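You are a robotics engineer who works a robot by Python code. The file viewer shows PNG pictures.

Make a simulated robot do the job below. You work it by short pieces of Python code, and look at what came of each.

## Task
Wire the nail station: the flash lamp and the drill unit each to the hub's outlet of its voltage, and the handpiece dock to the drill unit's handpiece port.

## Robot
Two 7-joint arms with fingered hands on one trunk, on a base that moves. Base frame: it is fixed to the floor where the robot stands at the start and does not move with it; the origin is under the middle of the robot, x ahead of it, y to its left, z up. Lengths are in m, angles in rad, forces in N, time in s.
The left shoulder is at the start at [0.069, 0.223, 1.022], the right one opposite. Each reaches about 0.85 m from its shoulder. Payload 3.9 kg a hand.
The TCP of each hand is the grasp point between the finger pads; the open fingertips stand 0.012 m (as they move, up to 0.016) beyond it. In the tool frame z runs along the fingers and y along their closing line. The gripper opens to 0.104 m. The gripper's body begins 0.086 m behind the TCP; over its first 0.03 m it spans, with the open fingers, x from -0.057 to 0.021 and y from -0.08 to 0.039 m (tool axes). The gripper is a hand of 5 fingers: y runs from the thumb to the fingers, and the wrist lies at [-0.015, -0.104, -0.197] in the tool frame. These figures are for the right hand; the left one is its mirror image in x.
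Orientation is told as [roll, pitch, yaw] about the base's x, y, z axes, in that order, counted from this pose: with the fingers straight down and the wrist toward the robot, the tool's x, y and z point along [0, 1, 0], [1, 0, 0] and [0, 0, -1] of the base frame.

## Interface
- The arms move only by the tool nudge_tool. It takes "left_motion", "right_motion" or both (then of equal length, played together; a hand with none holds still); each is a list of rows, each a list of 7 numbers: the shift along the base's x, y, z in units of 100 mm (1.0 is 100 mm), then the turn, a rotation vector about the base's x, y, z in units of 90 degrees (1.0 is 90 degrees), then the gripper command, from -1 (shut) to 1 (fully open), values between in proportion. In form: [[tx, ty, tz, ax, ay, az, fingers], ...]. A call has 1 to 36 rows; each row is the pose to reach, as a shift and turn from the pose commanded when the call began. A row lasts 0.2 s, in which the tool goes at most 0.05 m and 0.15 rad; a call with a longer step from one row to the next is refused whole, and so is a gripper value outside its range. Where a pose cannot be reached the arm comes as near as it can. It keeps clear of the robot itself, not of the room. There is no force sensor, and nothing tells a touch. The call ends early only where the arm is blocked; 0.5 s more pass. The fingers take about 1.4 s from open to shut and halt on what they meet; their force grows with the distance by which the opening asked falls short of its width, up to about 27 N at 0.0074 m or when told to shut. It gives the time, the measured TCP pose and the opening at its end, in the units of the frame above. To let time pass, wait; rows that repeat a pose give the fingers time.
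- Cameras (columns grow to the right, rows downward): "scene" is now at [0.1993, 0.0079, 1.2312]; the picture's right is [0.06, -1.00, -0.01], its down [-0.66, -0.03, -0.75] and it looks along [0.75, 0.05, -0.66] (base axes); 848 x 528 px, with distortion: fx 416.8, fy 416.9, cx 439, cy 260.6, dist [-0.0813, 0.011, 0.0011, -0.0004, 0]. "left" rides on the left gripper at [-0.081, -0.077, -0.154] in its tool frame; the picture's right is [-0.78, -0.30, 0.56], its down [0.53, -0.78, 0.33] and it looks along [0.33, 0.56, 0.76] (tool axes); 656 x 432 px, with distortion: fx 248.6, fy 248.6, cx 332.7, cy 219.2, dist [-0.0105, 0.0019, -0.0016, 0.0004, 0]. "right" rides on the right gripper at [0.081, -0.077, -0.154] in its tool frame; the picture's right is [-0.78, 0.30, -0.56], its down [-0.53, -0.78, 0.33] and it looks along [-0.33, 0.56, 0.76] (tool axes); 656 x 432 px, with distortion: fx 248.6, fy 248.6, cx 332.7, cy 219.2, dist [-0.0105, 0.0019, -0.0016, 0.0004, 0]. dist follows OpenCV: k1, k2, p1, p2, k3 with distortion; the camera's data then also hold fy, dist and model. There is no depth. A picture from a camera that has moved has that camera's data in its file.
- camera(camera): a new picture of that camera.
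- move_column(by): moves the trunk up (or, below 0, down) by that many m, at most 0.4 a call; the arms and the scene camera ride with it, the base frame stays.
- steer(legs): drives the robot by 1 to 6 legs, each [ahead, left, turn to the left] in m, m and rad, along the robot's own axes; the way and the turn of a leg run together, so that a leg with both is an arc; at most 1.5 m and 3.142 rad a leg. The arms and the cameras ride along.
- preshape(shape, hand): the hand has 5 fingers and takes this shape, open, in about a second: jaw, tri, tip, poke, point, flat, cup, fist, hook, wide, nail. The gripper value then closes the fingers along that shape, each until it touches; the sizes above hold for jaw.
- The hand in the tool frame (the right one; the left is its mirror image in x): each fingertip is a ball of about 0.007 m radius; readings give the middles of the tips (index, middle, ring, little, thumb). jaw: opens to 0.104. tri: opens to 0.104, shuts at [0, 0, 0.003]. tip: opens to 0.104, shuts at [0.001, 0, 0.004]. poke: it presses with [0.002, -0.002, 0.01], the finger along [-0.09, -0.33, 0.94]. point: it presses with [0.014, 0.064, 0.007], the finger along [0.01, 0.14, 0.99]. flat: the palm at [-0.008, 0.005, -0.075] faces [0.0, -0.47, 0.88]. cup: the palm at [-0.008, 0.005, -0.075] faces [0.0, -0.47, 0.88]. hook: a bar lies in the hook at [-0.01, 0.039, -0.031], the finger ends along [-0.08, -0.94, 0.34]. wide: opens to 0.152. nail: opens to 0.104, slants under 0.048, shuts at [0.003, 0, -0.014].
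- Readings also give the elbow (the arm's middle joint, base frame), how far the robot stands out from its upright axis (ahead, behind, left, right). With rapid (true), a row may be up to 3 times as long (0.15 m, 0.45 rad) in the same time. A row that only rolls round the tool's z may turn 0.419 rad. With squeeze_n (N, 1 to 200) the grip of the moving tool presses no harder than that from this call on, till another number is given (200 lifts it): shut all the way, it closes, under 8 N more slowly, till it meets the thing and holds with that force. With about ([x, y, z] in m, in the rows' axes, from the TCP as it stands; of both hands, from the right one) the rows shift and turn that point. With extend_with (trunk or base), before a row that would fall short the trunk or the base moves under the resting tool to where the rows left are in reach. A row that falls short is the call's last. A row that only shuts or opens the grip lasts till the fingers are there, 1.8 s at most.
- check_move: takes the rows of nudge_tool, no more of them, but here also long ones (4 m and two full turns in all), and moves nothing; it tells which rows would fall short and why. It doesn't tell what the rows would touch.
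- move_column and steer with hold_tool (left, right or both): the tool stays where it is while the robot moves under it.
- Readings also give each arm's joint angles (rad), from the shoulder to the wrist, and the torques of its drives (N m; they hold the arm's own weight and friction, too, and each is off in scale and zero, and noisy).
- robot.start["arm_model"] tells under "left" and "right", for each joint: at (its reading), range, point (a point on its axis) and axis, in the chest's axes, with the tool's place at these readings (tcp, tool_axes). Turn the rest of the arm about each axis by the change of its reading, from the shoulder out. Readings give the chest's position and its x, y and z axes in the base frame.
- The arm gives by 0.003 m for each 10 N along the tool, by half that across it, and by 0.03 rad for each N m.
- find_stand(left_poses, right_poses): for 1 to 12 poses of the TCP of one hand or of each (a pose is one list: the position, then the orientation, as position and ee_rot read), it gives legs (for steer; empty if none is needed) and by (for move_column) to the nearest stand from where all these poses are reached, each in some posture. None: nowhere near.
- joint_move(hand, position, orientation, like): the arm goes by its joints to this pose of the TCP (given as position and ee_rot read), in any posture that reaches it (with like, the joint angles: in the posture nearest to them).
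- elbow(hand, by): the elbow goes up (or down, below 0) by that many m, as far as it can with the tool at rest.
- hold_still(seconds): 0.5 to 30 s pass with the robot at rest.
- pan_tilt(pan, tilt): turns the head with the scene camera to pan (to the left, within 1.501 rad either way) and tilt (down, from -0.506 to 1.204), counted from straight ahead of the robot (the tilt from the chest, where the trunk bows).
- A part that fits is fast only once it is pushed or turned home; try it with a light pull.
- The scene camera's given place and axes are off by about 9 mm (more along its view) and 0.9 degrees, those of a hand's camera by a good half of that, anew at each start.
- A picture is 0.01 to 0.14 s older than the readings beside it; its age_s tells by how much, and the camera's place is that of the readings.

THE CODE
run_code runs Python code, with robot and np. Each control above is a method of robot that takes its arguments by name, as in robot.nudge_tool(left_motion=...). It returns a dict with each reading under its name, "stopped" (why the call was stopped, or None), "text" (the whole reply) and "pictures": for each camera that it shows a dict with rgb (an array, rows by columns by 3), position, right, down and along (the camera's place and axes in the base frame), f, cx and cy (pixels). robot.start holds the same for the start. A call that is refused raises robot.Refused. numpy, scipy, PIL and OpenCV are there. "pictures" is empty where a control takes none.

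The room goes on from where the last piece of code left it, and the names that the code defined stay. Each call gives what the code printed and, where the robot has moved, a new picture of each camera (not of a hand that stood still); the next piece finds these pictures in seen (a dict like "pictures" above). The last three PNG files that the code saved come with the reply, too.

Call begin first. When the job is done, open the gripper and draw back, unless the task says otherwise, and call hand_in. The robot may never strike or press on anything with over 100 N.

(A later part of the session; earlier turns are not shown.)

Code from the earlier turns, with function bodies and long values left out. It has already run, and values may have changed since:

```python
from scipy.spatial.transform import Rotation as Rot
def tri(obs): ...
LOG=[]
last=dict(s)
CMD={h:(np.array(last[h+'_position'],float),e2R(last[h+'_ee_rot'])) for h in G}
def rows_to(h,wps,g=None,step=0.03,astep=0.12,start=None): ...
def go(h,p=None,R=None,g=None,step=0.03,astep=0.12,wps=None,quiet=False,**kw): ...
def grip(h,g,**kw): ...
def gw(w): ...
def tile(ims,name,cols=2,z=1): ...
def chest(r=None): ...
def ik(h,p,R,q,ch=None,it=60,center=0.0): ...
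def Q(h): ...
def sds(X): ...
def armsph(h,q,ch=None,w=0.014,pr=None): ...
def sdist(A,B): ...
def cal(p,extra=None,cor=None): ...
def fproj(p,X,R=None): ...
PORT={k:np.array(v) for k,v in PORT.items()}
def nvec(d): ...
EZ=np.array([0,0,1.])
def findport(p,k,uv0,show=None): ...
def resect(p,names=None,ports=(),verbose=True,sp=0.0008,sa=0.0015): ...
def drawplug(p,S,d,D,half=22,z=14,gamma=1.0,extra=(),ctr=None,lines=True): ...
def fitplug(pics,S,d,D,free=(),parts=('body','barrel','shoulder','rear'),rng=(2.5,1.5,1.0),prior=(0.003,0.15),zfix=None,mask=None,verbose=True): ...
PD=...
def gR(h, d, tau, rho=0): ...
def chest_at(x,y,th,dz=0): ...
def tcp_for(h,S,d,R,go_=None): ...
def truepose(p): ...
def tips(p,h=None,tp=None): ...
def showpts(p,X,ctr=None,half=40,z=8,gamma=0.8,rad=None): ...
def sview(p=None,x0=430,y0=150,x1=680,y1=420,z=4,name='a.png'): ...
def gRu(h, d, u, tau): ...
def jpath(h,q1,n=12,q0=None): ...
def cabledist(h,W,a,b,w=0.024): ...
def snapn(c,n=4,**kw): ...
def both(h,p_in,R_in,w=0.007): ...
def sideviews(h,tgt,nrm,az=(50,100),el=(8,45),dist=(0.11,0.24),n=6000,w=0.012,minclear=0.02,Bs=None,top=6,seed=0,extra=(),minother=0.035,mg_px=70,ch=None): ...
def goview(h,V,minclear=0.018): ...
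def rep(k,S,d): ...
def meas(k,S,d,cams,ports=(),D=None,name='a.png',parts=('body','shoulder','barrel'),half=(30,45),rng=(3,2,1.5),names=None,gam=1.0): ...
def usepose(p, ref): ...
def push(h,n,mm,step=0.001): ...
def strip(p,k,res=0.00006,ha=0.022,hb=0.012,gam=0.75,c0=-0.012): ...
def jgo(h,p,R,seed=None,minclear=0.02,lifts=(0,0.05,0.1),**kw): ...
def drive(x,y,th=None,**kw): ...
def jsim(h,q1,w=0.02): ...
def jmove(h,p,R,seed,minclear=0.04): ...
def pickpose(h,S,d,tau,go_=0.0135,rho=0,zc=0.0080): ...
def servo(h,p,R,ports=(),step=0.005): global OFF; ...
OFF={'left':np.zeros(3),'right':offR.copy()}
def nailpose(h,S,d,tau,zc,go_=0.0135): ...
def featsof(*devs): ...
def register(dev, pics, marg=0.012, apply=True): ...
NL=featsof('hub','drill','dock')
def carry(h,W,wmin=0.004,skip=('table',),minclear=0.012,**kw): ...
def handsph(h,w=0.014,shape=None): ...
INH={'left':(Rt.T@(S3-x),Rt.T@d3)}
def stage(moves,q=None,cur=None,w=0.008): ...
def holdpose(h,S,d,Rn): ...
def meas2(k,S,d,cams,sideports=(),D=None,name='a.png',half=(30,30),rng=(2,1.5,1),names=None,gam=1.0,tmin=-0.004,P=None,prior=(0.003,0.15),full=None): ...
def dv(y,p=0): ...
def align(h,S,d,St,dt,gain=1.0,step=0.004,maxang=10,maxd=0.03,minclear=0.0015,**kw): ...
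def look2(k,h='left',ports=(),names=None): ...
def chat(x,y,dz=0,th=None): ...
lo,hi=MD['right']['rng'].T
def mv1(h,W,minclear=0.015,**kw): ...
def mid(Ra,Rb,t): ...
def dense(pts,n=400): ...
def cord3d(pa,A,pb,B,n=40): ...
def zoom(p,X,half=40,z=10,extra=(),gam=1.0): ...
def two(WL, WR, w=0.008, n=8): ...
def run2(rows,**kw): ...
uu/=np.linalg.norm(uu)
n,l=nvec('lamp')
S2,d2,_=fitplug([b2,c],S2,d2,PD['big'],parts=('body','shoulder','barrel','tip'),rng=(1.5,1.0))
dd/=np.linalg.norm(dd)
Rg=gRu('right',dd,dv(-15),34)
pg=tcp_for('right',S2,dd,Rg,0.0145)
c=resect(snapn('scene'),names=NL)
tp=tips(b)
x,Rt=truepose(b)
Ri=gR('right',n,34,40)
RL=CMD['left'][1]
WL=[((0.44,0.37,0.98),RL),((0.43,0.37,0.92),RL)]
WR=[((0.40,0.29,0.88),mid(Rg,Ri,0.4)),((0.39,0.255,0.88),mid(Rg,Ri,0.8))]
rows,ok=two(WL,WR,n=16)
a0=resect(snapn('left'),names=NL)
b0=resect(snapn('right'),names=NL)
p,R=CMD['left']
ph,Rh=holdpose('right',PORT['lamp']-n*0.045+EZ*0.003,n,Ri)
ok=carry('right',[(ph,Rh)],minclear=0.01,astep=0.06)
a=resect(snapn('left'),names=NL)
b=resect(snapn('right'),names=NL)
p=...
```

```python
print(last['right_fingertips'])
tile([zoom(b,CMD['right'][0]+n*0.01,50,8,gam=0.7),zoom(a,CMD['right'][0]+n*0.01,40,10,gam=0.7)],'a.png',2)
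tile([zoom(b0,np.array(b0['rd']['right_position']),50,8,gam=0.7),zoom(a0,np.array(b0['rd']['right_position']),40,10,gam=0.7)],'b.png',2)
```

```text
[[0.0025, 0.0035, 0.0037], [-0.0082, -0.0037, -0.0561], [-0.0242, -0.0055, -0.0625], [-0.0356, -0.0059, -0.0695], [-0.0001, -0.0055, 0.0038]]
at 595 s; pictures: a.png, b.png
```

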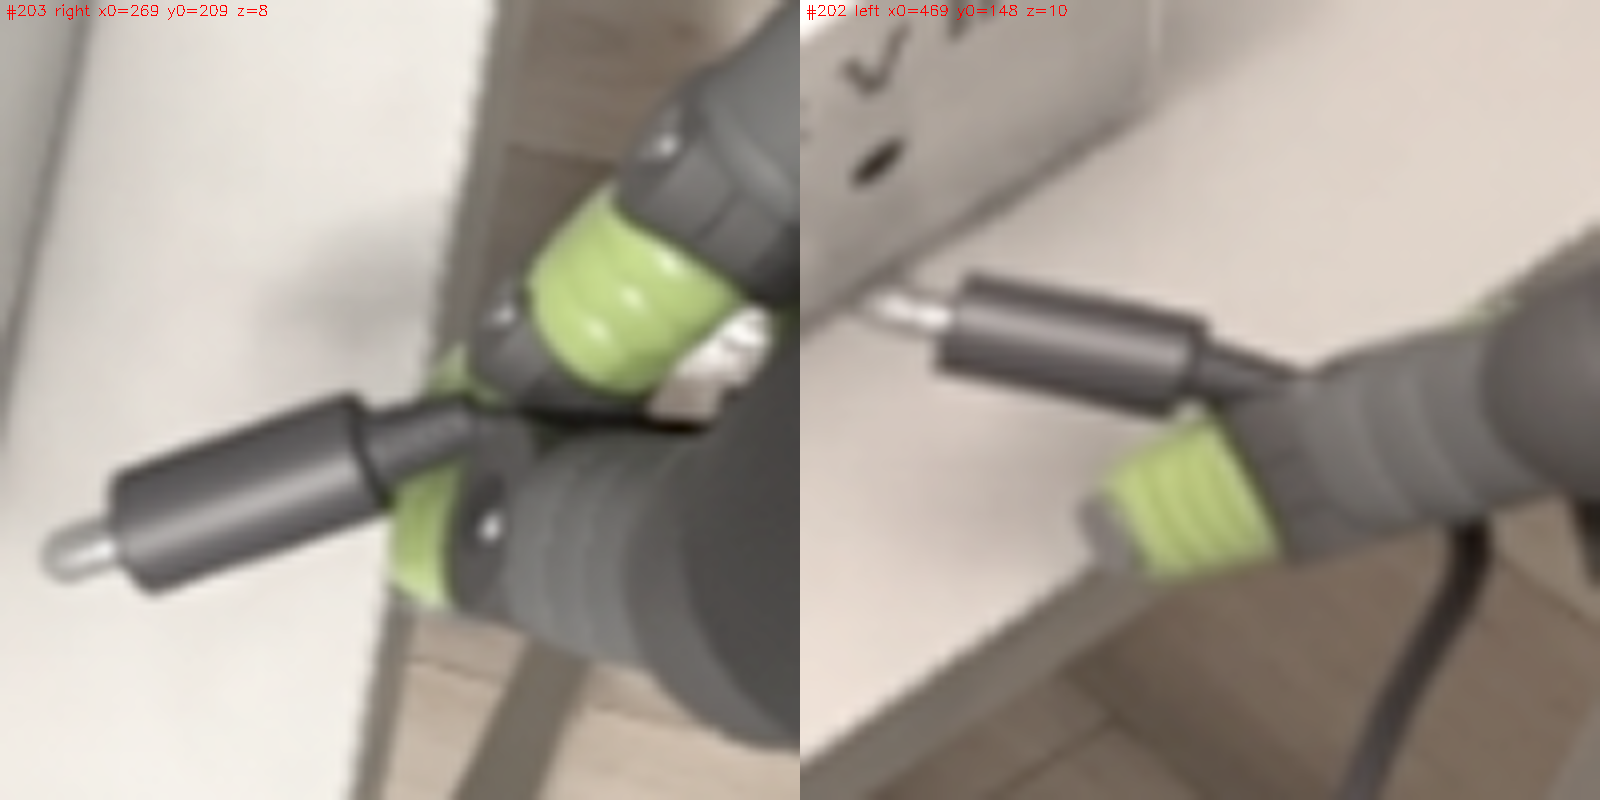

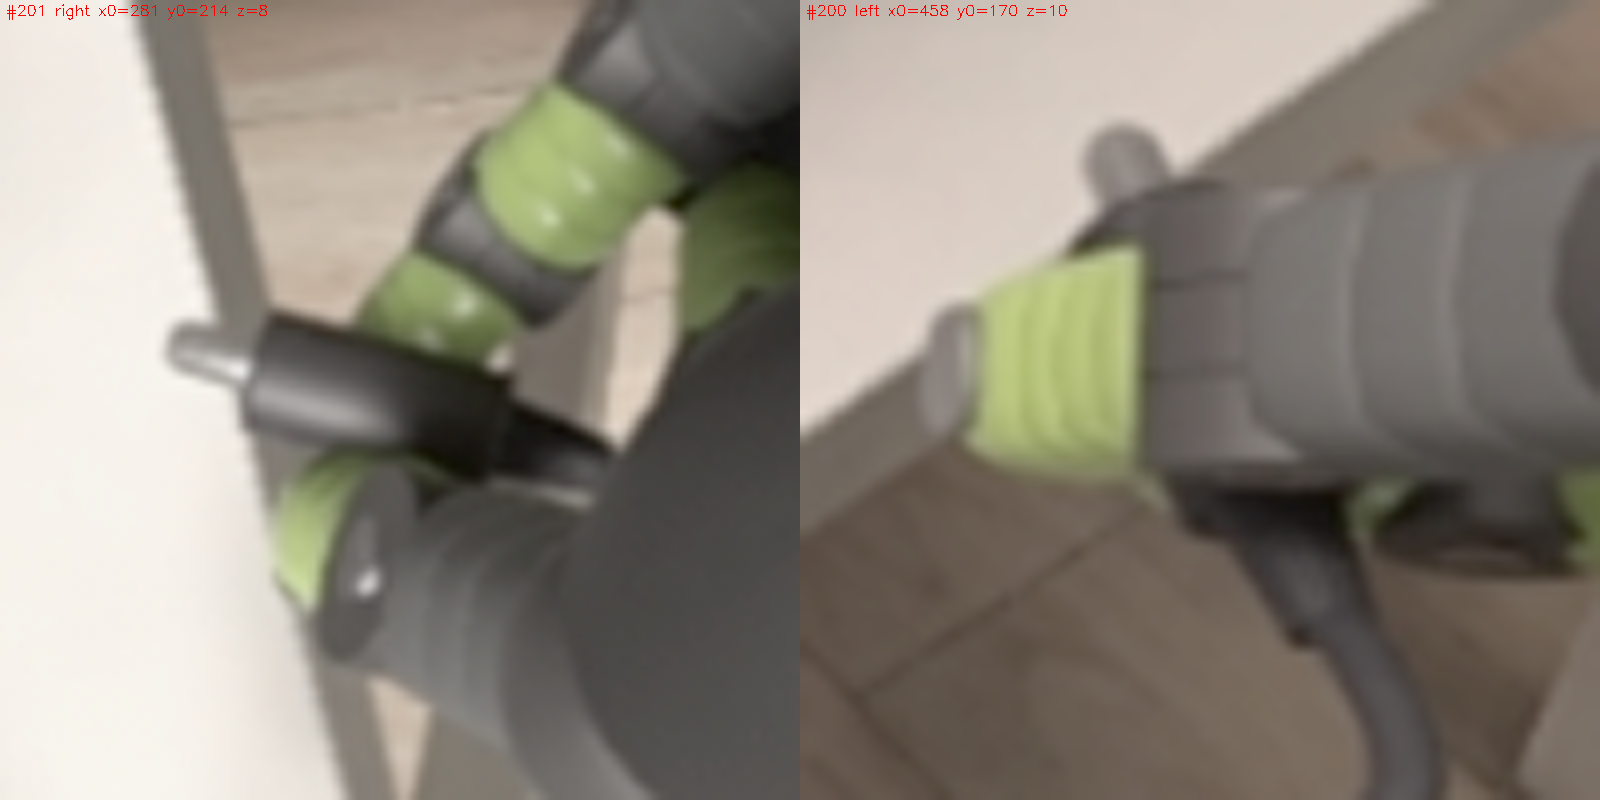

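```python
px=lambda x0,y0,z,u,v:np.array([x0+(u+0.5)/z-0.5,y0+(v+0.5)/z-0.5])
S,r1=tri([(cal(b),px(269,209,8,135,535)),(cal(a),px(469,148,10,952-800,323))])
Rr,r2=tri([(cal(b),px(269,209,8,372,452)),(cal(a),px(469,148,10,1192-800,368))]); print(r1,r2,np.linalg.norm(S-Rr))
d=(S-Rr)/np.linalg.norm(S-Rr)
S,d,_=fitplug([b,a],S,d,PD['big'],parts=('body','shoulder','barrel','tip'),rng=(2.5,1.5,1.0)); rep('lamp',S,d)
tile([drawplug(b,S,d,PD['big'],40,10,gamma=0.7),drawplug(a,S,d,PD['big'],28,14,gamma=0.7)],'a.png',2)
x,Rt=truepose(b); INH['right']=(Rt.T@(S-x),Rt.T@d); print(INH['right'])
HR=handsph('right',0.0); print(np.c_[np.arange(len(HR)),HR].round(3))
SR=armsph('right',Q('right'),w=0.0,pr=(x,Rt))
for tau in (10,20,32):
  for g_ in (0.010,0.013):
    print(tau,g_,[(rho,round(sdist(np.c_[(H:=handsph('left',0.022))[:,:3]@(R:=gR('left',d,tau,rho)).T+tcp_for('left',S,d,R,g_),H[:,3]],SR)*1e3)) for rho in range(-150,1,15)])
```

```text
[array([ 0.1, -0. ]), array([-0.1, -0. ])] [array([ 0., -0.]), array([-0., -0.])] 0.023753110006001242
plug S [0.4518 0.2347 0.8463] yaw/pitch [23.1  2.3] {} n [45, 40] med 0.3
tip: along -23.3 left 18.79 up 16.72 | shoulder: along -31.17 left 13.40 up 16.34 | yaw 34.5 pitch 2.3
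(array([ 0.0256, -0.0165,  0.0176]), array([ 0.4983, -0.4616,  0.7339]))
[[ 0.    -0.015 -0.104 -0.197  0.052]
 [ 1.    -0.015 -0.071 -0.153  0.04 ]
 [ 2.    -0.015 -0.04  -0.118  0.036]
 [ 3.    -0.003 -0.008 -0.1    0.028]
 [ 4.    -0.032 -0.008 -0.1    0.028]
 [ 5.     0.011  0.022 -0.082  0.014]
 [ 6.    -0.008  0.024 -0.082  0.014]
 [ 7.    -0.028  0.022 -0.082  0.014]
 [ 8.    -0.046  0.015 -0.088  0.013]
 [ 9.     0.002 -0.036 -0.076  0.02 ]
 [10.     0.002 -0.032 -0.048  0.014]
 [11.     0.    -0.021 -0.019  0.01 ]
 [12.     0.    -0.007  0.003  0.008]
 [13.     0.007  0.029 -0.036  0.01 ]
 [14.     0.004  0.017 -0.012  0.009]
 [15.     0.001  0.007  0.004  0.008]
 [16.    -0.009  0.03  -0.04   0.01 ]
 [17.    -0.009  0.008 -0.031  0.01 ]
 [18.    -0.009 -0.003 -0.047  0.008]
 [19.    -0.027  0.026 -0.043  0.01 ]
 [20.    -0.025  0.004 -0.038  0.01 ]
 [21.    -0.043  0.016 -0.052  0.01 ]
 [22.    -0.039  0.    -0.047  0.01 ]
 [23.     0.085 -0.083 -0.163  0.024]
 [24.     0.05  -0.08  -0.16   0.016]
 [25.     0.009  0.026 -0.059  0.01 ]
 [26.     0.001 -0.026 -0.033  0.01 ]
 [27.     0.07  -0.1   -0.19   0.02 ]]
10 0.01 [(-150, 3), (-135, 5), (-120, 4), (-105, 3), (-90, 4), (-75, 2), (-60, -12), (-45, -24), (-30, -35), (-15, -36), (0, -15)]
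10 0.013 [(-150, 2), (-135, 4), (-120, 4), (-105, 3), (-90, 3), (-75, 3), (-60, -14), (-45, -27), (-30, -38), (-15, -37), (0, -16)]
20 0.01 [(-150, -2), (-135, 0), (-120, 1), (-105, 0), (-90, 0), (-75, -3), (-60, -44), (-45, -58), (-30, -64), (-15, -37), (0, -25)]
20 0.013 [(-150, -2), (-135, 0), (-120, 2), (-105, 0), (-90, -1), (-75, -4), (-60, -46), (-45, -61), (-30, -63), (-15, -35), (0, -27)]
32 0.01 [(-150, -7), (-135, -5), (-120, -3), (-105, -8), (-90, -12), (-75, -30), (-60, -78), (-45, -87), (-30, -50), (-15, -39), (0, -37)]
32 0.013 [(-150, -6), (-135, -4), (-120, -4), (-105, -9), (-90, -13), (-75, -30), (-60, -79), (-45, -88), (-30, -52), (-15, -41), (0, -39)]
at 595 s; pictures: a.png
```

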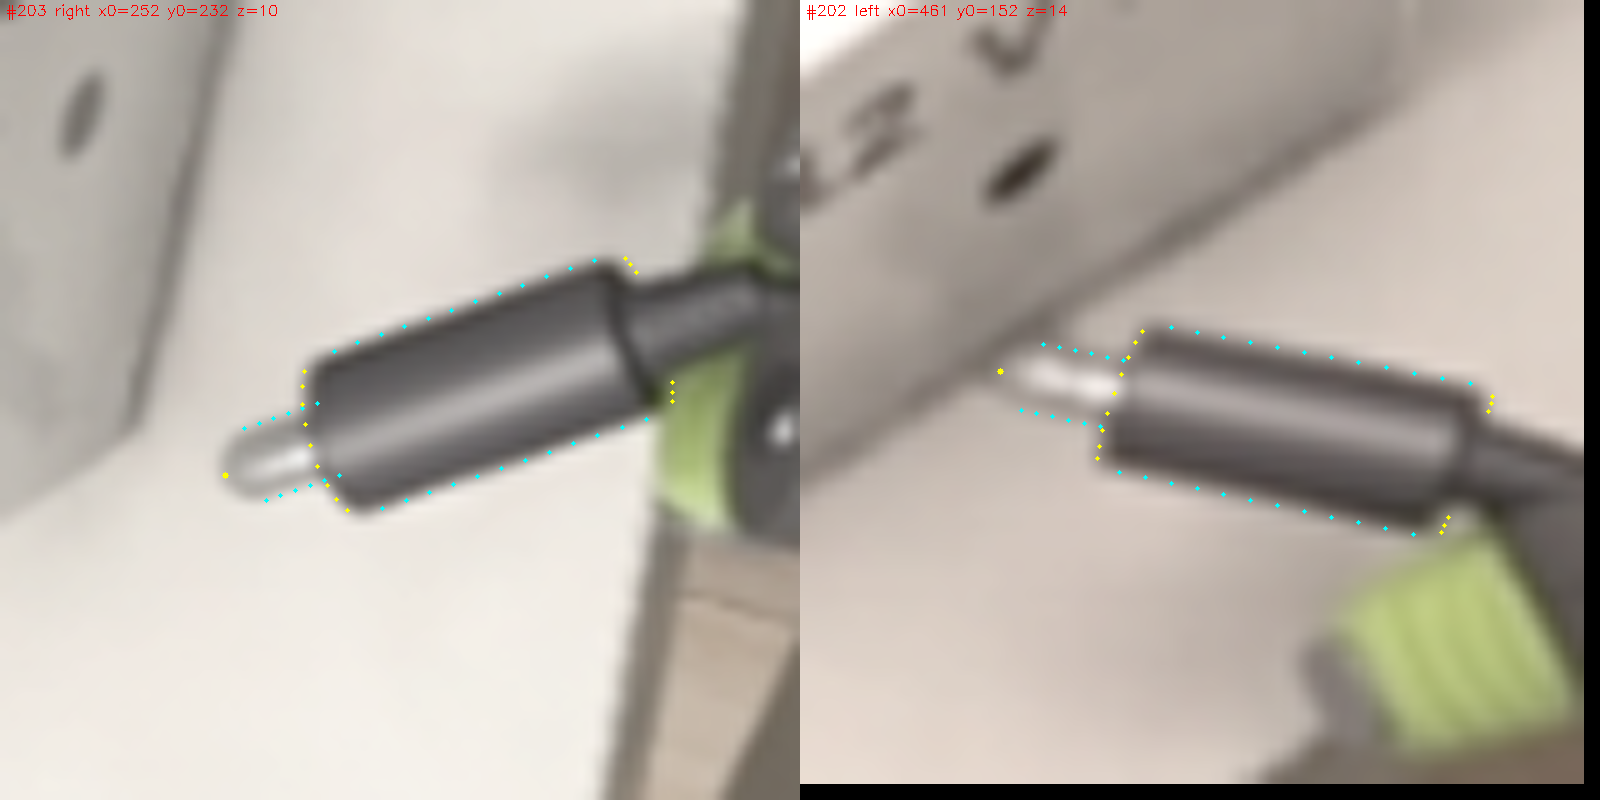

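```python
n,l=nvec('lamp')
for st in [(-0.079,0.323,0),(-0.05,0.2,0),(0.0,0.1,0)]:
    ch=chat(*st); print(st)
    for tau in (10,16):
        for rho in (-30,-45,-55,-65):
            R=gR('left',n,tau,rho); p=tcp_for('left',PORT['lamp'],n,R,0.014); q,e=ik('left',p,R,np.array([0.66,0.33,-0.62,1.31,0.3,-1.33,2.16]),ch,it=80,center=0.15)
            S_=armsph('left',q,ch,0.008,(p,R)); o=sds(S_[:,:3]); print(f"   {tau},{rho}: e{e:.3f} mg{np.minimum(q-lo,hi-q).min():.2f}",{k:(round((v-S_[:,3]).min()*1e3),int((v-S_[:,3]).argmin())) for k,v in o.items() if (v-S_[:,3]).min()<0.04},q.round(1))
```

```text
(-0.079, 0.323, 0)
   10,-30: e0.000 mg0.32 {'lamp': (4, 14), 'stem': (23, 23), 'arc': (-14, 23), 'shade': (-5, 23), 'table': (15, 15)} [ 0.9 -0.1 -0.9  0.9  0.4 -1.6  2.4]
   10,-45: e0.000 mg0.42 {'hub': (39, 5), 'lamp': (4, 14), 'arc': (36, 23), 'shade': (25, 23), 'table': (13, 15)} [ 0.8  0.  -0.8  1.1  0.6 -1.5  2.3]
   10,-55: e0.000 mg0.48 {'hub': (36, 5), 'lamp': (4, 14), 'table': (12, 15)} [ 0.8  0.1 -0.7  1.1  0.7 -1.4  2.2]
   10,-65: e0.000 mg0.52 {'hub': (34, 5), 'lamp': (4, 14), 'table': (7, 13)} [ 0.7  0.1 -0.7  1.1  0.9 -1.3  2.1]
   16,-30: e0.000 mg0.28 {'lamp': (5, 15), 'arc': (0, 23), 'shade': (3, 23), 'table': (15, 15)} [ 0.8 -0.1 -0.8  1.   0.2 -1.6  2.4]
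   16,-45: e0.000 mg0.37 {'lamp': (5, 15), 'shade': (31, 23), 'table': (13, 15)} [ 0.7 -0.  -0.7  1.2  0.4 -1.5  2.3]
   16,-55: e0.000 mg0.43 {'lamp': (5, 15), 'table': (12, 15)} [ 0.7  0.  -0.6  1.2  0.5 -1.4  2.3]
   16,-65: e0.000 mg0.48 {'lamp': (5, 15), 'table': (7, 13)} [ 0.6  0.1 -0.6  1.2  0.7 -1.3  2.2]
(-0.05, 0.2, 0)
   10,-30: e0.000 mg0.24 {'lamp': (4, 14), 'stem': (23, 23), 'arc': (-14, 23), 'shade': (-5, 23), 'table': (15, 15)} [ 0.7  0.2 -0.8  1.4  0.4 -1.8  2.3]
   10,-45: e0.000 mg0.43 {'hub': (39, 5), 'lamp': (4, 14), 'arc': (36, 23), 'shade': (25, 23), 'table': (13, 15)} [ 0.6  0.3 -0.7  1.5  0.7 -1.6  2.3]
   10,-55: e0.000 mg0.55 {'hub': (36, 5), 'lamp': (4, 14), 'table': (12, 15)} [ 0.6  0.4 -0.7  1.4  0.8 -1.5  2.2]
   10,-65: e0.000 mg0.66 {'hub': (34, 5), 'lamp': (4, 14), 'table': (7, 13)} [ 0.6  0.4 -0.6  1.4  1.  -1.3  2.1]
   16,-30: e0.000 mg0.24 {'lamp': (5, 15), 'arc': (0, 23), 'shade': (3, 23), 'table': (15, 15)} [ 0.5  0.1 -0.5  1.5  0.1 -1.8  2.2]
   16,-45: e0.000 mg0.40 {'lamp': (5, 15), 'shade': (31, 23), 'table': (13, 15)} [ 0.5  0.2 -0.5  1.5  0.5 -1.6  2.2]
   16,-55: e0.000 mg0.52 {'lamp': (5, 15), 'table': (12, 15)} [ 0.5  0.3 -0.5  1.5  0.7 -1.5  2.2]
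   16,-65: e0.000 mg0.64 {'lamp': (5, 15), 'table': (7, 13)} [ 0.5  0.4 -0.5  1.5  0.9 -1.4  2.1]
(0.0, 0.1, 0)
   10,-30: e0.000 mg0.26 {'lamp': (4, 14), 'stem': (23, 23), 'arc': (-14, 23), 'shade': (-5, 23), 'table': (15, 15)} [ 0.5  0.6 -0.8  1.8  0.6 -1.7  2.3]
   10,-45: e0.000 mg0.47 {'hub': (39, 5), 'lamp': (4, 14), 'arc': (36, 23), 'shade': (25, 23), 'table': (13, 15)} [ 0.5  0.7 -0.7  1.8  0.8 -1.5  2.3]
   10,-55: e0.000 mg0.60 {'hub': (36, 5), 'lamp': (4, 14), 'table': (12, 15)} [ 0.4  0.7 -0.6  1.7  1.  -1.4  2.2]
   10,-65: e0.000 mg0.71 {'hub': (34, 5), 'lamp': (4, 14), 'table': (7, 13)} [ 0.4  0.7 -0.5  1.6  1.2 -1.3  2. ]
   16,-30: e0.000 mg0.22 {'lamp': (5, 15), 'arc': (0, 23), 'shade': (3, 23), 'table': (15, 15)} [ 0.3  0.4 -0.5  1.8  0.3 -1.8  2.2]
   16,-45: e0.000 mg0.43 {'lamp': (5, 15), 'shade': (31, 23), 'table': (13, 15)} [ 0.3  0.5 -0.5  1.8  0.6 -1.6  2.2]
   16,-55: e0.000 mg0.57 {'lamp': (5, 15), 'table': (12, 15)} [ 0.3  0.6 -0.4  1.8  0.8 -1.4  2.2]
   16,-65: e0.000 mg0.70 {'lamp': (5, 15), 'table': (7, 13)} [ 0.3  0.6 -0.4  1.7  1.1 -1.3  2.1]
at 595 s; pictures: none, as the robot has not moved
```

```python
rng=np.random.default_rng(0); Sh,dh=INH['right']; ch=chest(); R0_=CMD['right'][1]; out=[]
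HL=handsph('left',0.02); HR=handsph('right',0.0); SRt=np.c_[HR[:,:3],HR[:,3]]
# relative grasps in the right tool frame
e1=np.cross(dh,[0,0,1.]); e1/=np.linalg.norm(e1); e2=np.cross(dh,e1); rel=[]
for ang in range(0,360,10):
    uu=e1*np.cos(np.radians(ang))+e2*np.sin(np.radians(ang))
    for tau in (12,):
        R=gRu('left',dh,uu,tau); p=tcp_for('left',Sh,dh,R,0.0125); X=np.c_[HL[:,:3]@R.T+p,HL[:,3]]
        Dm=np.linalg.norm(X[:,None,:3]-HR[None,:,:3],axis=2)-X[:,None,3]-HR[None,:,3]; i,j=np.unravel_index(Dm.argmin(),Dm.shape)
        body=np.delete(Dm,[11,12,14,15,17,20,22],0).min()
        if Dm.min()>-0.002: rel.append((ang,uu,p,R)); print(ang,round(Dm.min()*1e3,1),i,j,'body',round(body*1e3),'world u',(R0_@uu).round(2))
```

```text
0 2.4 22 13 body 7 world u [-0.39  0.9   0.18]
10 4.0 22 13 body 6 world u [-0.38  0.86  0.35]
20 2.9 12 12 body 7 world u [-0.36  0.79  0.51]
30 1.7 12 12 body 8 world u [-0.32  0.69  0.65]
40 0.9 12 12 body 11 world u [-0.28  0.57  0.77]
50 0.6 12 12 body 14 world u [-0.23  0.44  0.87]
60 0.6 12 12 body 16 world u [-0.17  0.29  0.94]
70 1.1 12 12 body 15 world u [-0.11  0.14  0.99]
80 2.1 12 12 body 15 world u [-0.04 -0.02  1.  ]
90 1.1 17 15 body 16 world u [ 0.03 -0.18  0.98]
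100 0.6 17 15 body 17 world u [ 0.1  -0.34  0.94]
110 0.9 17 15 body 17 world u [ 0.16 -0.48  0.86]
120 2.1 17 15 body 17 world u [ 0.22 -0.61  0.76]
130 3.9 17 15 body 17 world u [ 0.28 -0.72  0.64]
140 3.1 17 12 body 14 world u [ 0.32 -0.81  0.49]
150 2.4 17 12 body 11 world u [ 0.35 -0.87  0.34]
160 2.3 17 12 body 9 world u [ 0.38 -0.91  0.17]
170 2.9 17 12 body 9 world u [ 0.39 -0.92 -0.01]
180 4.0 20 11 body 8 world u [ 0.39 -0.9  -0.18]
190 0.2 20 11 body 6 world u [ 0.38 -0.86 -0.35]
300 2.0 19 10 body 2 world u [-0.22  0.61 -0.76]
310 6.0 22 25 body 8 world u [-0.28  0.72 -0.64]
320 6.2 21 25 body 6 world u [-0.32  0.81 -0.49]
330 4.2 22 13 body 5 world u [-0.35  0.87 -0.34]
340 2.5 22 13 body 5 world u [-0.38  0.91 -0.17]
350 1.8 22 13 body 7 world u [-0.39  0.92  0.01]
at 595 s; pictures: none, as the robot has not moved
```

```python
for ang,uu,p_,R_ in rel:
  if ang not in (130,170,180): continue
  for yaw in (0,-25,-45):
    Rr_=Rot.from_rotvec([0,0,np.radians(yaw)]).as_matrix()@R0_; pr=np.array([0.39,0.28,0.93]); pl=pr+Rr_@p_; Rl=Rr_@R_; uw=Rr_@uu
    print(ang,yaw,'u',uw.round(2))
    stage([('left',[((0.42,0.48,1.0),CMD['left'][1]),((0.42,0.46,0.96),Rl)]),('right',[(pr,Rr_)]),('left',[(pl-Rl[:,2]*0.06,Rl),(pl,Rl)])],w=0.012)
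```

```text
130 0 u [ 0.28 -0.72  0.64]
left [-0.05  0.42  0.    1.61  2.06 -0.85  1.6 ] 0.0 (0.1065, 'table', 5, 27) 0.111 sep 0.265
right [ 1.59  0.18 -1.99  1.78  1.02 -1.28 -2.5 ] 0.0 (0.0369, 'table', 15, 0) 0.148 sep 0.185
left [ 0.02  0.09 -0.22  1.57  1.74 -0.64  1.6 ] 0.0 (0.0769, 'table', 13, 8) -0.004 sep 0.022
130 -25 u [-0.05 -0.77  0.64]
left [ 0.26  0.56 -0.19  1.23  2.24 -1.34  1.51] 0.0 (0.0945, 'table', 5, 27) 0.111 sep 0.265
right [ 1.52  0.05 -1.9   1.62  1.11 -1.52 -2.17] 0.0 (0.0372, 'table', 15, 0) 0.141 sep 0.185
left [ 0.27  0.17 -0.23  1.27  1.87 -1.13  1.57] 0.0 (0.0324, 'table', 23, 7) -0.004 sep 0.022
130 -45 u [-0.31 -0.7   0.64]
left [ 0.62  0.55 -0.51  0.77  2.32 -1.74  1.36] 0.0 (0.0856, 'table', 5, 26) 0.111 sep 0.265
right [ 1.48 -0.06 -1.85  1.43  1.21 -1.64 -1.95] 0.0 (0.035, 'table', 15, 0) 0.123 sep 0.185
left [ 0.56  0.2  -0.4   0.87  2.01 -1.48  1.44] 0.0 (0.0109, 'table', 33, 7) -0.004 sep 0.022
170 0 u [ 0.39 -0.92 -0.01]
left [ 0.08  0.77 -0.18  1.99  1.15 -0.95  2.65] 0.0 (0.1353, 'table', 13, 26) 0.111 sep 0.265
right [ 1.59  0.18 -1.99  1.78  1.02 -1.28 -2.5 ] 0.0 (0.0369, 'table', 15, 0) 0.154 sep 0.185
left [ 0.11 -0.04 -0.17  1.95  0.49 -1.28  2.52] 0.0 (0.0918, 'lamp', 15, 9) -0.002 sep 0.022
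170 -25 u [-0.03 -1.   -0.01]
left [ 0.42  0.96 -0.53  1.67  1.79 -1.02  2.02] 0.0 (0.1285, 'table', 13, 23) 0.111 sep 0.265
right [ 1.52  0.05 -1.9   1.62  1.11 -1.52 -2.17] 0.0 (0.0372, 'table', 15, 0) 0.149 sep 0.185
left [ 0.55  0.57 -0.74  1.71  1.28 -0.95  2.44] 0.0 (0.0884, 'lamp', 14, 9) -0.002 sep 0.022
170 -45 u [-0.37 -0.93 -0.01]
left [ 0.69  0.87 -0.72  1.36  1.95 -1.36  1.65] 0.0 (0.1238, 'table', 13, 22) 0.111 sep 0.265
right [ 1.48 -0.06 -1.85  1.43  1.21 -1.64 -1.95] 0.0 (0.035, 'table', 15, 0) 0.123 sep 0.185
left [ 0.76  0.54 -0.87  1.42  1.68 -1.13  1.96] 0.0 (0.0818, 'lamp', 13, 9) -0.002 sep 0.022
180 0 u [ 0.39 -0.9  -0.18]
left [ 0.16  0.7  -0.17  2.03  0.99 -1.22  2.74] 0.0 (0.1427, 'table', 13, 25) 0.111 sep 0.265
right [ 1.59  0.18 -1.99  1.78  1.02 -1.28 -2.5 ] 0.0 (0.0369, 'table', 15, 0) 0.152 sep 0.185
left [ 0.19 -0.08 -0.2   1.96  0.32 -1.48  2.57] 0.0 (0.0933, 'lamp', 15, 9) -0.002 sep 0.023
180 -25 u [-0.03 -0.98 -0.18]
left [ 0.5   0.98 -0.59  1.75  1.59 -1.08  2.21] 0.0 (0.1352, 'table', 13, 23) 0.111 sep 0.265
right [ 1.52  0.05 -1.9   1.62  1.11 -1.52 -2.17] 0.0 (0.0372, 'table', 15, 0) 0.146 sep 0.185
left [ 0.59  0.52 -0.71  1.76  1.09 -1.16  2.57] 0.0 (0.091, 'lamp', 15, 9) -0.002 sep 0.023
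180 -45 u [-0.36 -0.91 -0.18]
left [ 0.73  0.91 -0.75  1.47  1.8  -1.33  1.78] 0.0 (0.1301, 'table', 13, 21) 0.111 sep 0.265
right [ 1.48 -0.06 -1.85  1.43  1.21 -1.64 -1.95] 0.0 (0.035, 'table', 15, 0) 0.121 sep 0.185
left [ 0.84  0.56 -0.96  1.51  1.52 -1.15  2.13] 0.0 (0.0864, 'lamp', 14, 9) -0.002 sep 0.023
at 595 s; pictures: none, as the robot has not moved
```

```python
ang,uu,p_,R_=[r for r in rel if r[0]==170][0]
Rr_=Rot.from_rotvec([0,0,np.radians(-25)]).as_matrix()@R0_; pr=np.array([0.39,0.28,0.93]); pl=pr+Rr_@p_; Rl=Rr_@R_
ok=mv1('left',[((0.42,0.48,1.0),CMD['left'][1]),((0.42,0.44,0.95),Rl)])
ok=ok and carry('right',[(CMD['right'][0]+np.array([-0.02,0,0.04]),R0_),(pr,Rr_)],wmin=-1,step=0.008,astep=0.04)
grip('left',gw(0.022))
ok=ok and mv1('left',[(pl-Rl[:,2]*0.065,Rl)],step=0.015)
a=resect(snapn('left'),names=NL); b=resect(snapn('right'),names=NL); x,Rt=truepose(b); S=x+Rt@Sh; d=Rt@dh
tile([drawplug(b,S,d,PD['big'],40,10,gamma=0.7),drawplug(a,S,d,PD['big'],40,10,gamma=0.7)],'a.png',2)
```

```text
left at [0.4182 0.4392 0.9501] rpy [-92.8  87.5   7.3] err mm [-1.8 -0.8  0.1] deg [-0.   0.1  0.1] w 0.0327
right at [0.3987 0.2288 0.8751] rpy [  33.9   39.8 -101.8] err mm [-0.3  3.1 -0.1] deg [-0.2  0.1 -0.2] w 0.0003
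right at [0.3903 0.2811 0.9293] rpy [  34.2   39.5 -126.3] err mm [ 0.3  1.1 -0.7] deg [-0.5  0.2  0.1] w 0.0003
left at [0.418  0.439  0.9502] rpy [-93.   87.4   7. ] err mm [-2.  -1.   0.2] deg [-0. -0. -0.] w 0.0217
left at [0.396  0.3388 0.9415] rpy [-93.4  87.4   6.7] err mm [-2.2 -0.9  1.8] deg [-0.  -0.   0.1] w 0.0211
resect 204 left 7 max px 0.21 TkD [ 1.3 -0.3 -1.2] [0.   0.01 0.05]
resect 205 right 4 max px 0.08 Th9 [-0.8  1.6 -0.2] [-0.04 -0.04 -0.01]
at 608 s; pictures: scene, right, left, a.png
```

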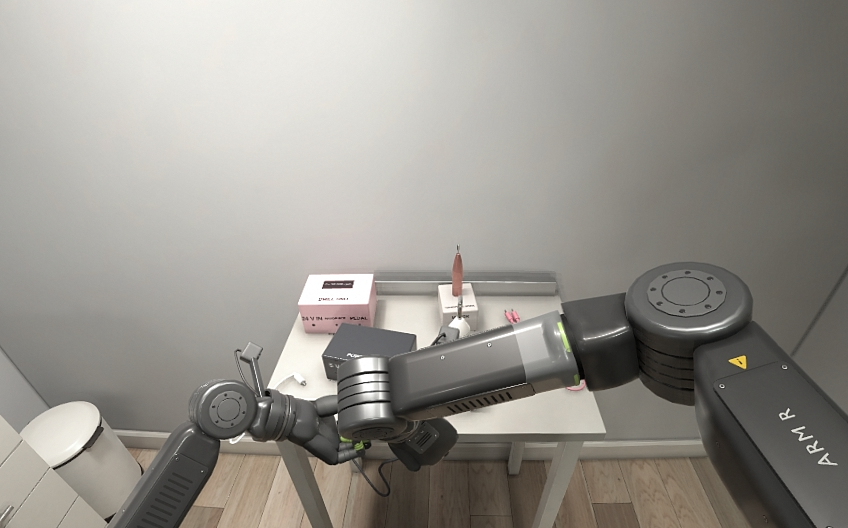

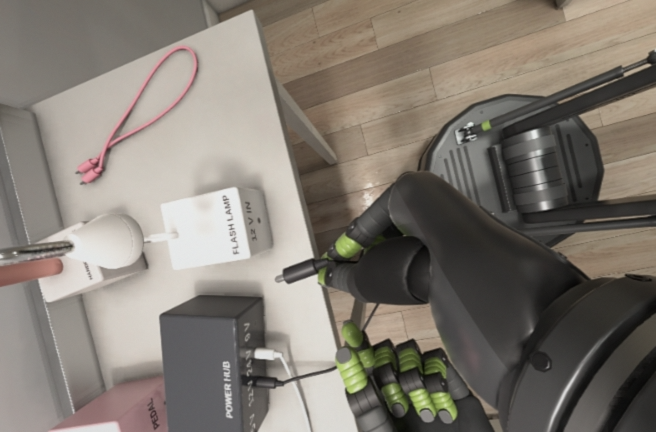

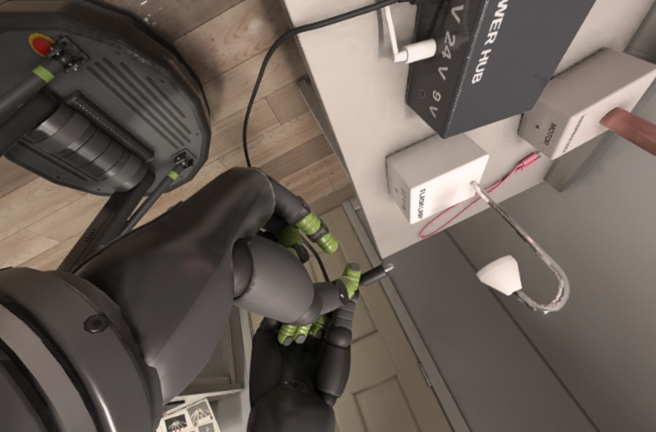

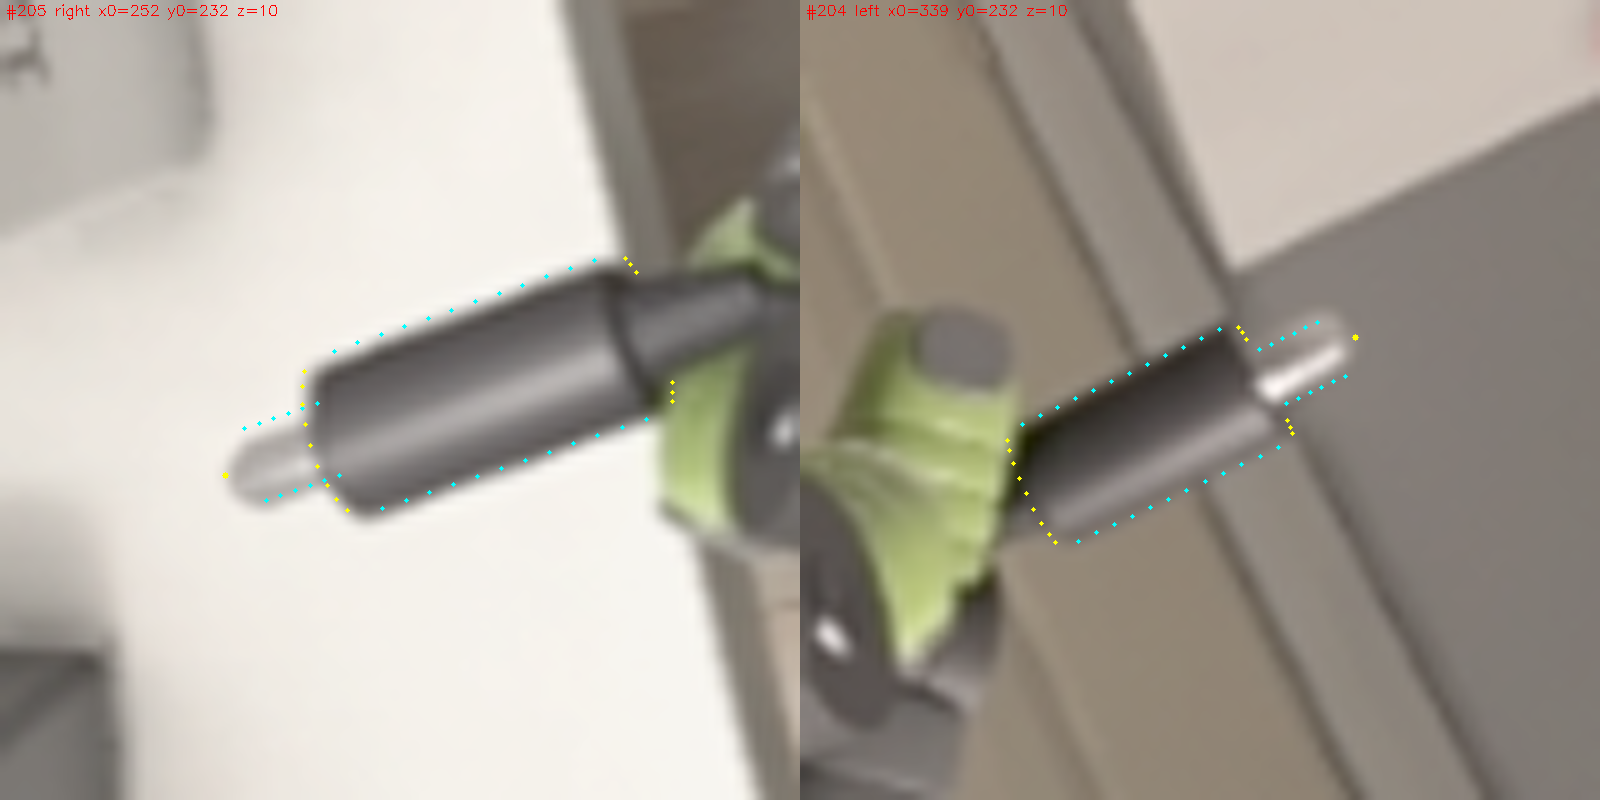

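```python
S,d,_=fitplug([b,a],S,d,PD['big'],parts=('body','shoulder','barrel','tip'),rng=(2,1.5,1.0))
uw=Rr_@uu; Rl=gRu('left',d,uw,12); pl=tcp_for('left',S,d,Rl,0.0125); uw=uw-d*(uw@d); uw/=np.linalg.norm(uw)
OFF['left']=CMD['left'][0]-truepose(a)[0]; print(OFF['left']*1e3)
SR=armsph('right',Q('right'),w=0.0,pr=truepose(b))
W=[(pl-uw*0.04+d*0.008,Rl),(pl-uw*0.012+d*0.004,Rl),(pl,Rl)]
print([round(sdist(np.c_[HL[:,:3]@R.T+p,HL[:,3]],SR)*1e3,1) for p,R in rows_to('left',W,step=0.006)])
go('left',wps=[(p+OFF['left'],R) for p,R in W[:2]],step=0.008)
def gripcheck(h,S,d,uw,D=PD['big'],cams=('left','right'),names=NL,half=(45,45),fit=True):
    P=[resect(snapn(c),names=names,verbose=False) for c in cams]; ph=P[cams.index(h)]; tp=tips(ph); x,Rt=truepose(ph)
    if fit: S,d,_=fitplug(P,S,d,D,parts=('body','shoulder','barrel','tip'),rng=(2,1.5,1.0))
    u_=uw-d*(uw@d); u_/=np.linalg.norm(u_); e=tp.mean(0)-S; print('tips rel shoulder: along %.1f u %.1f y %.1f'%(e@d*1e3,e@u_*1e3,e@Rt[:,1]*1e3))
    tile([drawplug(p,S,d,D,hf,int(400/hf),extra=list(tp),gamma=0.7) for p,hf in zip(P,half)],'a.png',2); return S,d,P,e
S,d,P,e=gripcheck('left',S,d,uw)
```

```text
plug S [0.423  0.2761 0.9399] yaw/pitch [-0.4 -0.2] {} n [44, 32] med 0.47
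[ 0.6669 -1.3539 -0.7095]
[23.8, 22.1, 21.3, 21.3, 22.1, 18.3, 14.3, 10.9, 8.3, 7.0, 6.2, 5.7, 3.0]
left at [0.4139 0.2917 0.94  ] rpy [-1.6 89.6 99.8] err mm [-0.6  1.4  0.7] deg [ 0.  -0.1 -0.3] w 0.0211
plug S [0.4228 0.276  0.9397] yaw/pitch [-0.6  0. ] {} n [39, 43] med 0.51
tips rel shoulder: along -7.9 u -12.9 y -0.7
at 611 s; pictures: scene, left, a.png
```

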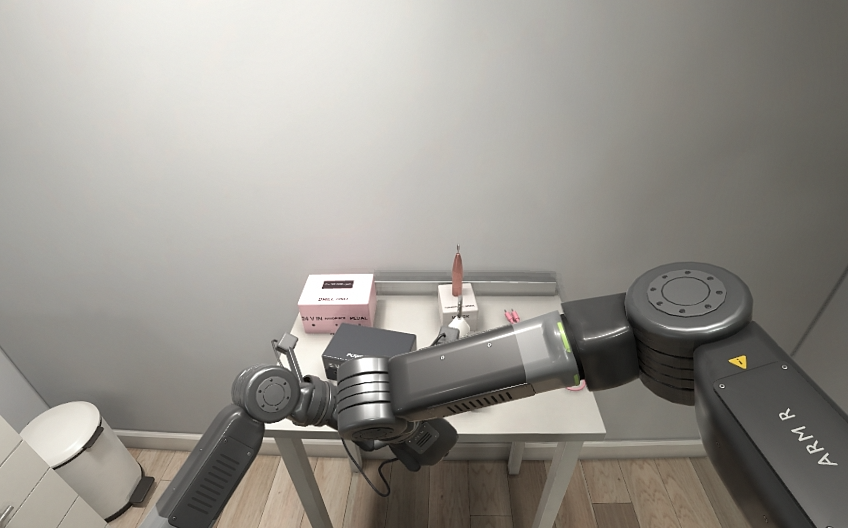

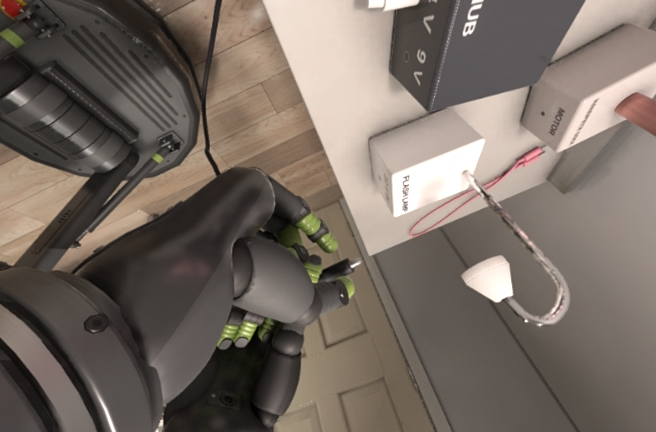

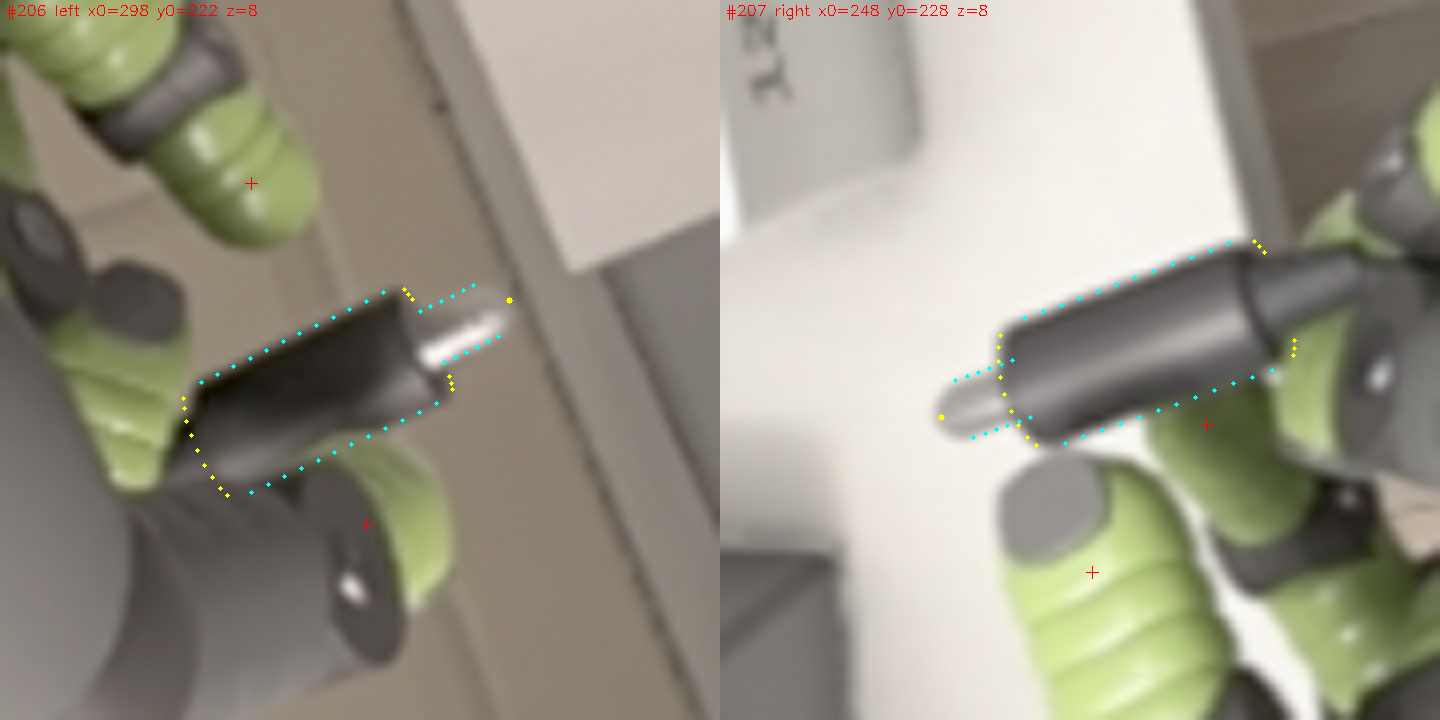

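```python
Rt=truepose(P[0])[1]
go('left',CMD['left'][0]-e-d*0.0128-uw*0.0003,step=0.003)
S,d,P,e=gripcheck('left',S,d,uw)
```

```text
left at [0.4082 0.2783 0.9382] rpy [-1.6 89.6 99.8] err mm [-1.3  0.5 -0.3] deg [ 0.  -0.1 -0.3] w 0.0211
plug S [0.4227 0.2759 0.9401] yaw/pitch [-0.5  0.9] {} n [41, 34] med 0.45
tips rel shoulder: along -12.2 u -0.9 y 0.8
at 612 s; pictures: scene, left, a.png
```

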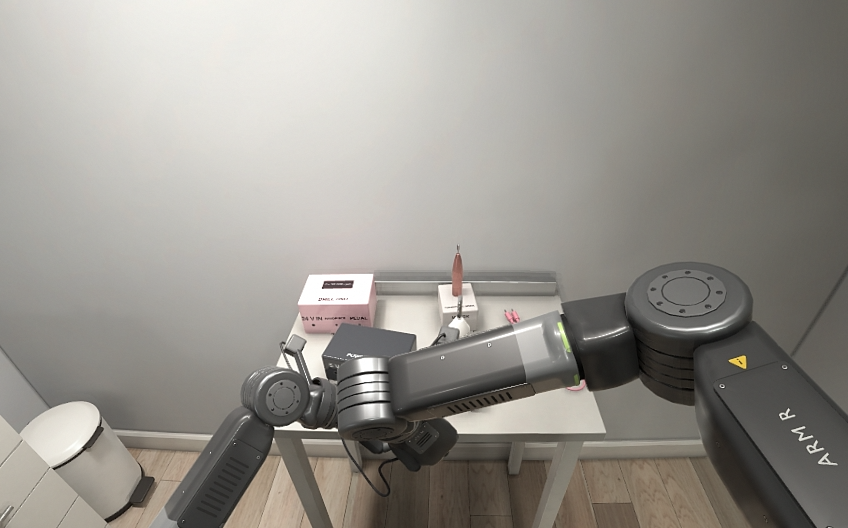

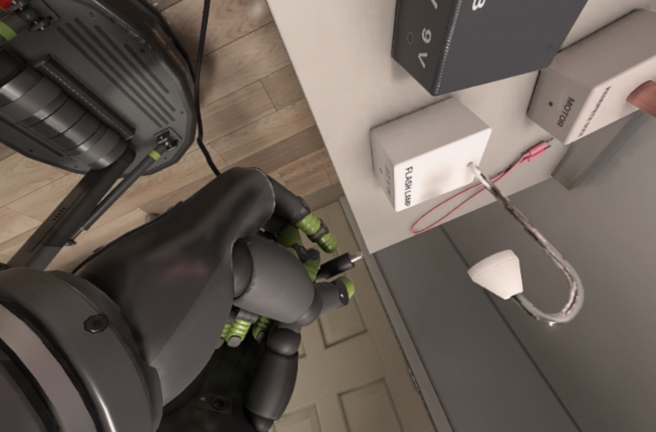

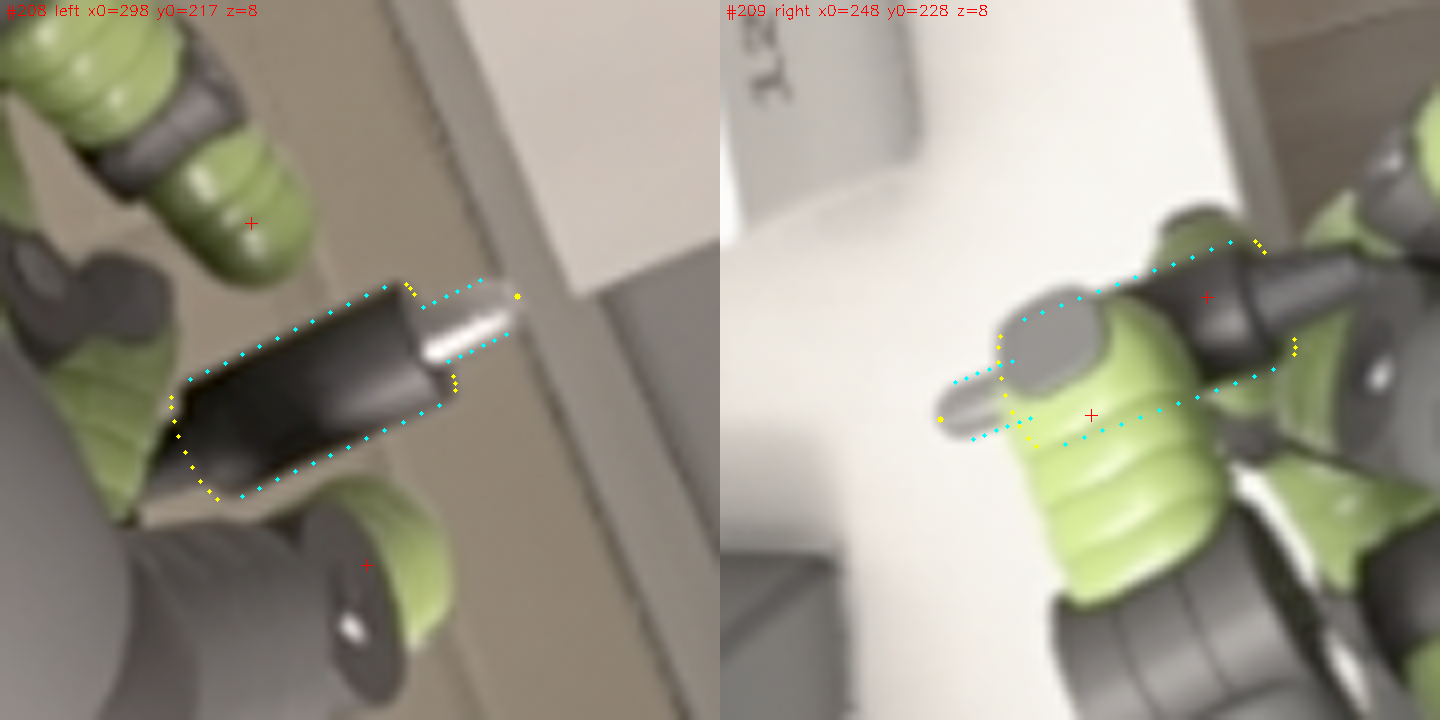

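```python
go('left',CMD['left'][0]-e-d*0.0132-uw*0.0002,step=0.002)
S,d,P,e=gripcheck('left',S,d,uw,fit=False)
grip('left',-1,squeeze_n=8); print(last['left_fingertips'])
S,d,P,e=gripcheck('left',S,d,uw)
```

```text
left at [0.409  0.2778 0.938 ] rpy [  0.6  89.6 102. ] err mm [ 0.5  0.7 -1.1] deg [-0.  -0.1 -0.3] w 0.0211
tips rel shoulder: along -13.3 u 0.3 y 1.0
left at [0.409  0.2778 0.9383] rpy [  2.5  89.6 103.8] err mm [ 0.5  0.7 -0.8] deg [-0.  -0.1 -0.3] w 0.0073
[[-0.0007, 0.0109, 0.0041], [0.009, -0.0028, -0.0526], [0.0247, -0.0068, -0.0611], [0.0356, -0.0078, -0.0657], [-0.0014, -0.0104, 0.0025]]
plug S [0.4217 0.2764 0.9393] yaw/pitch [-0.4 -1.5] {} n [13, 33] med 0.63
tips rel shoulder: along -11.8 u 0.6 y 0.9
at 614 s; pictures: scene, left, a.png
```

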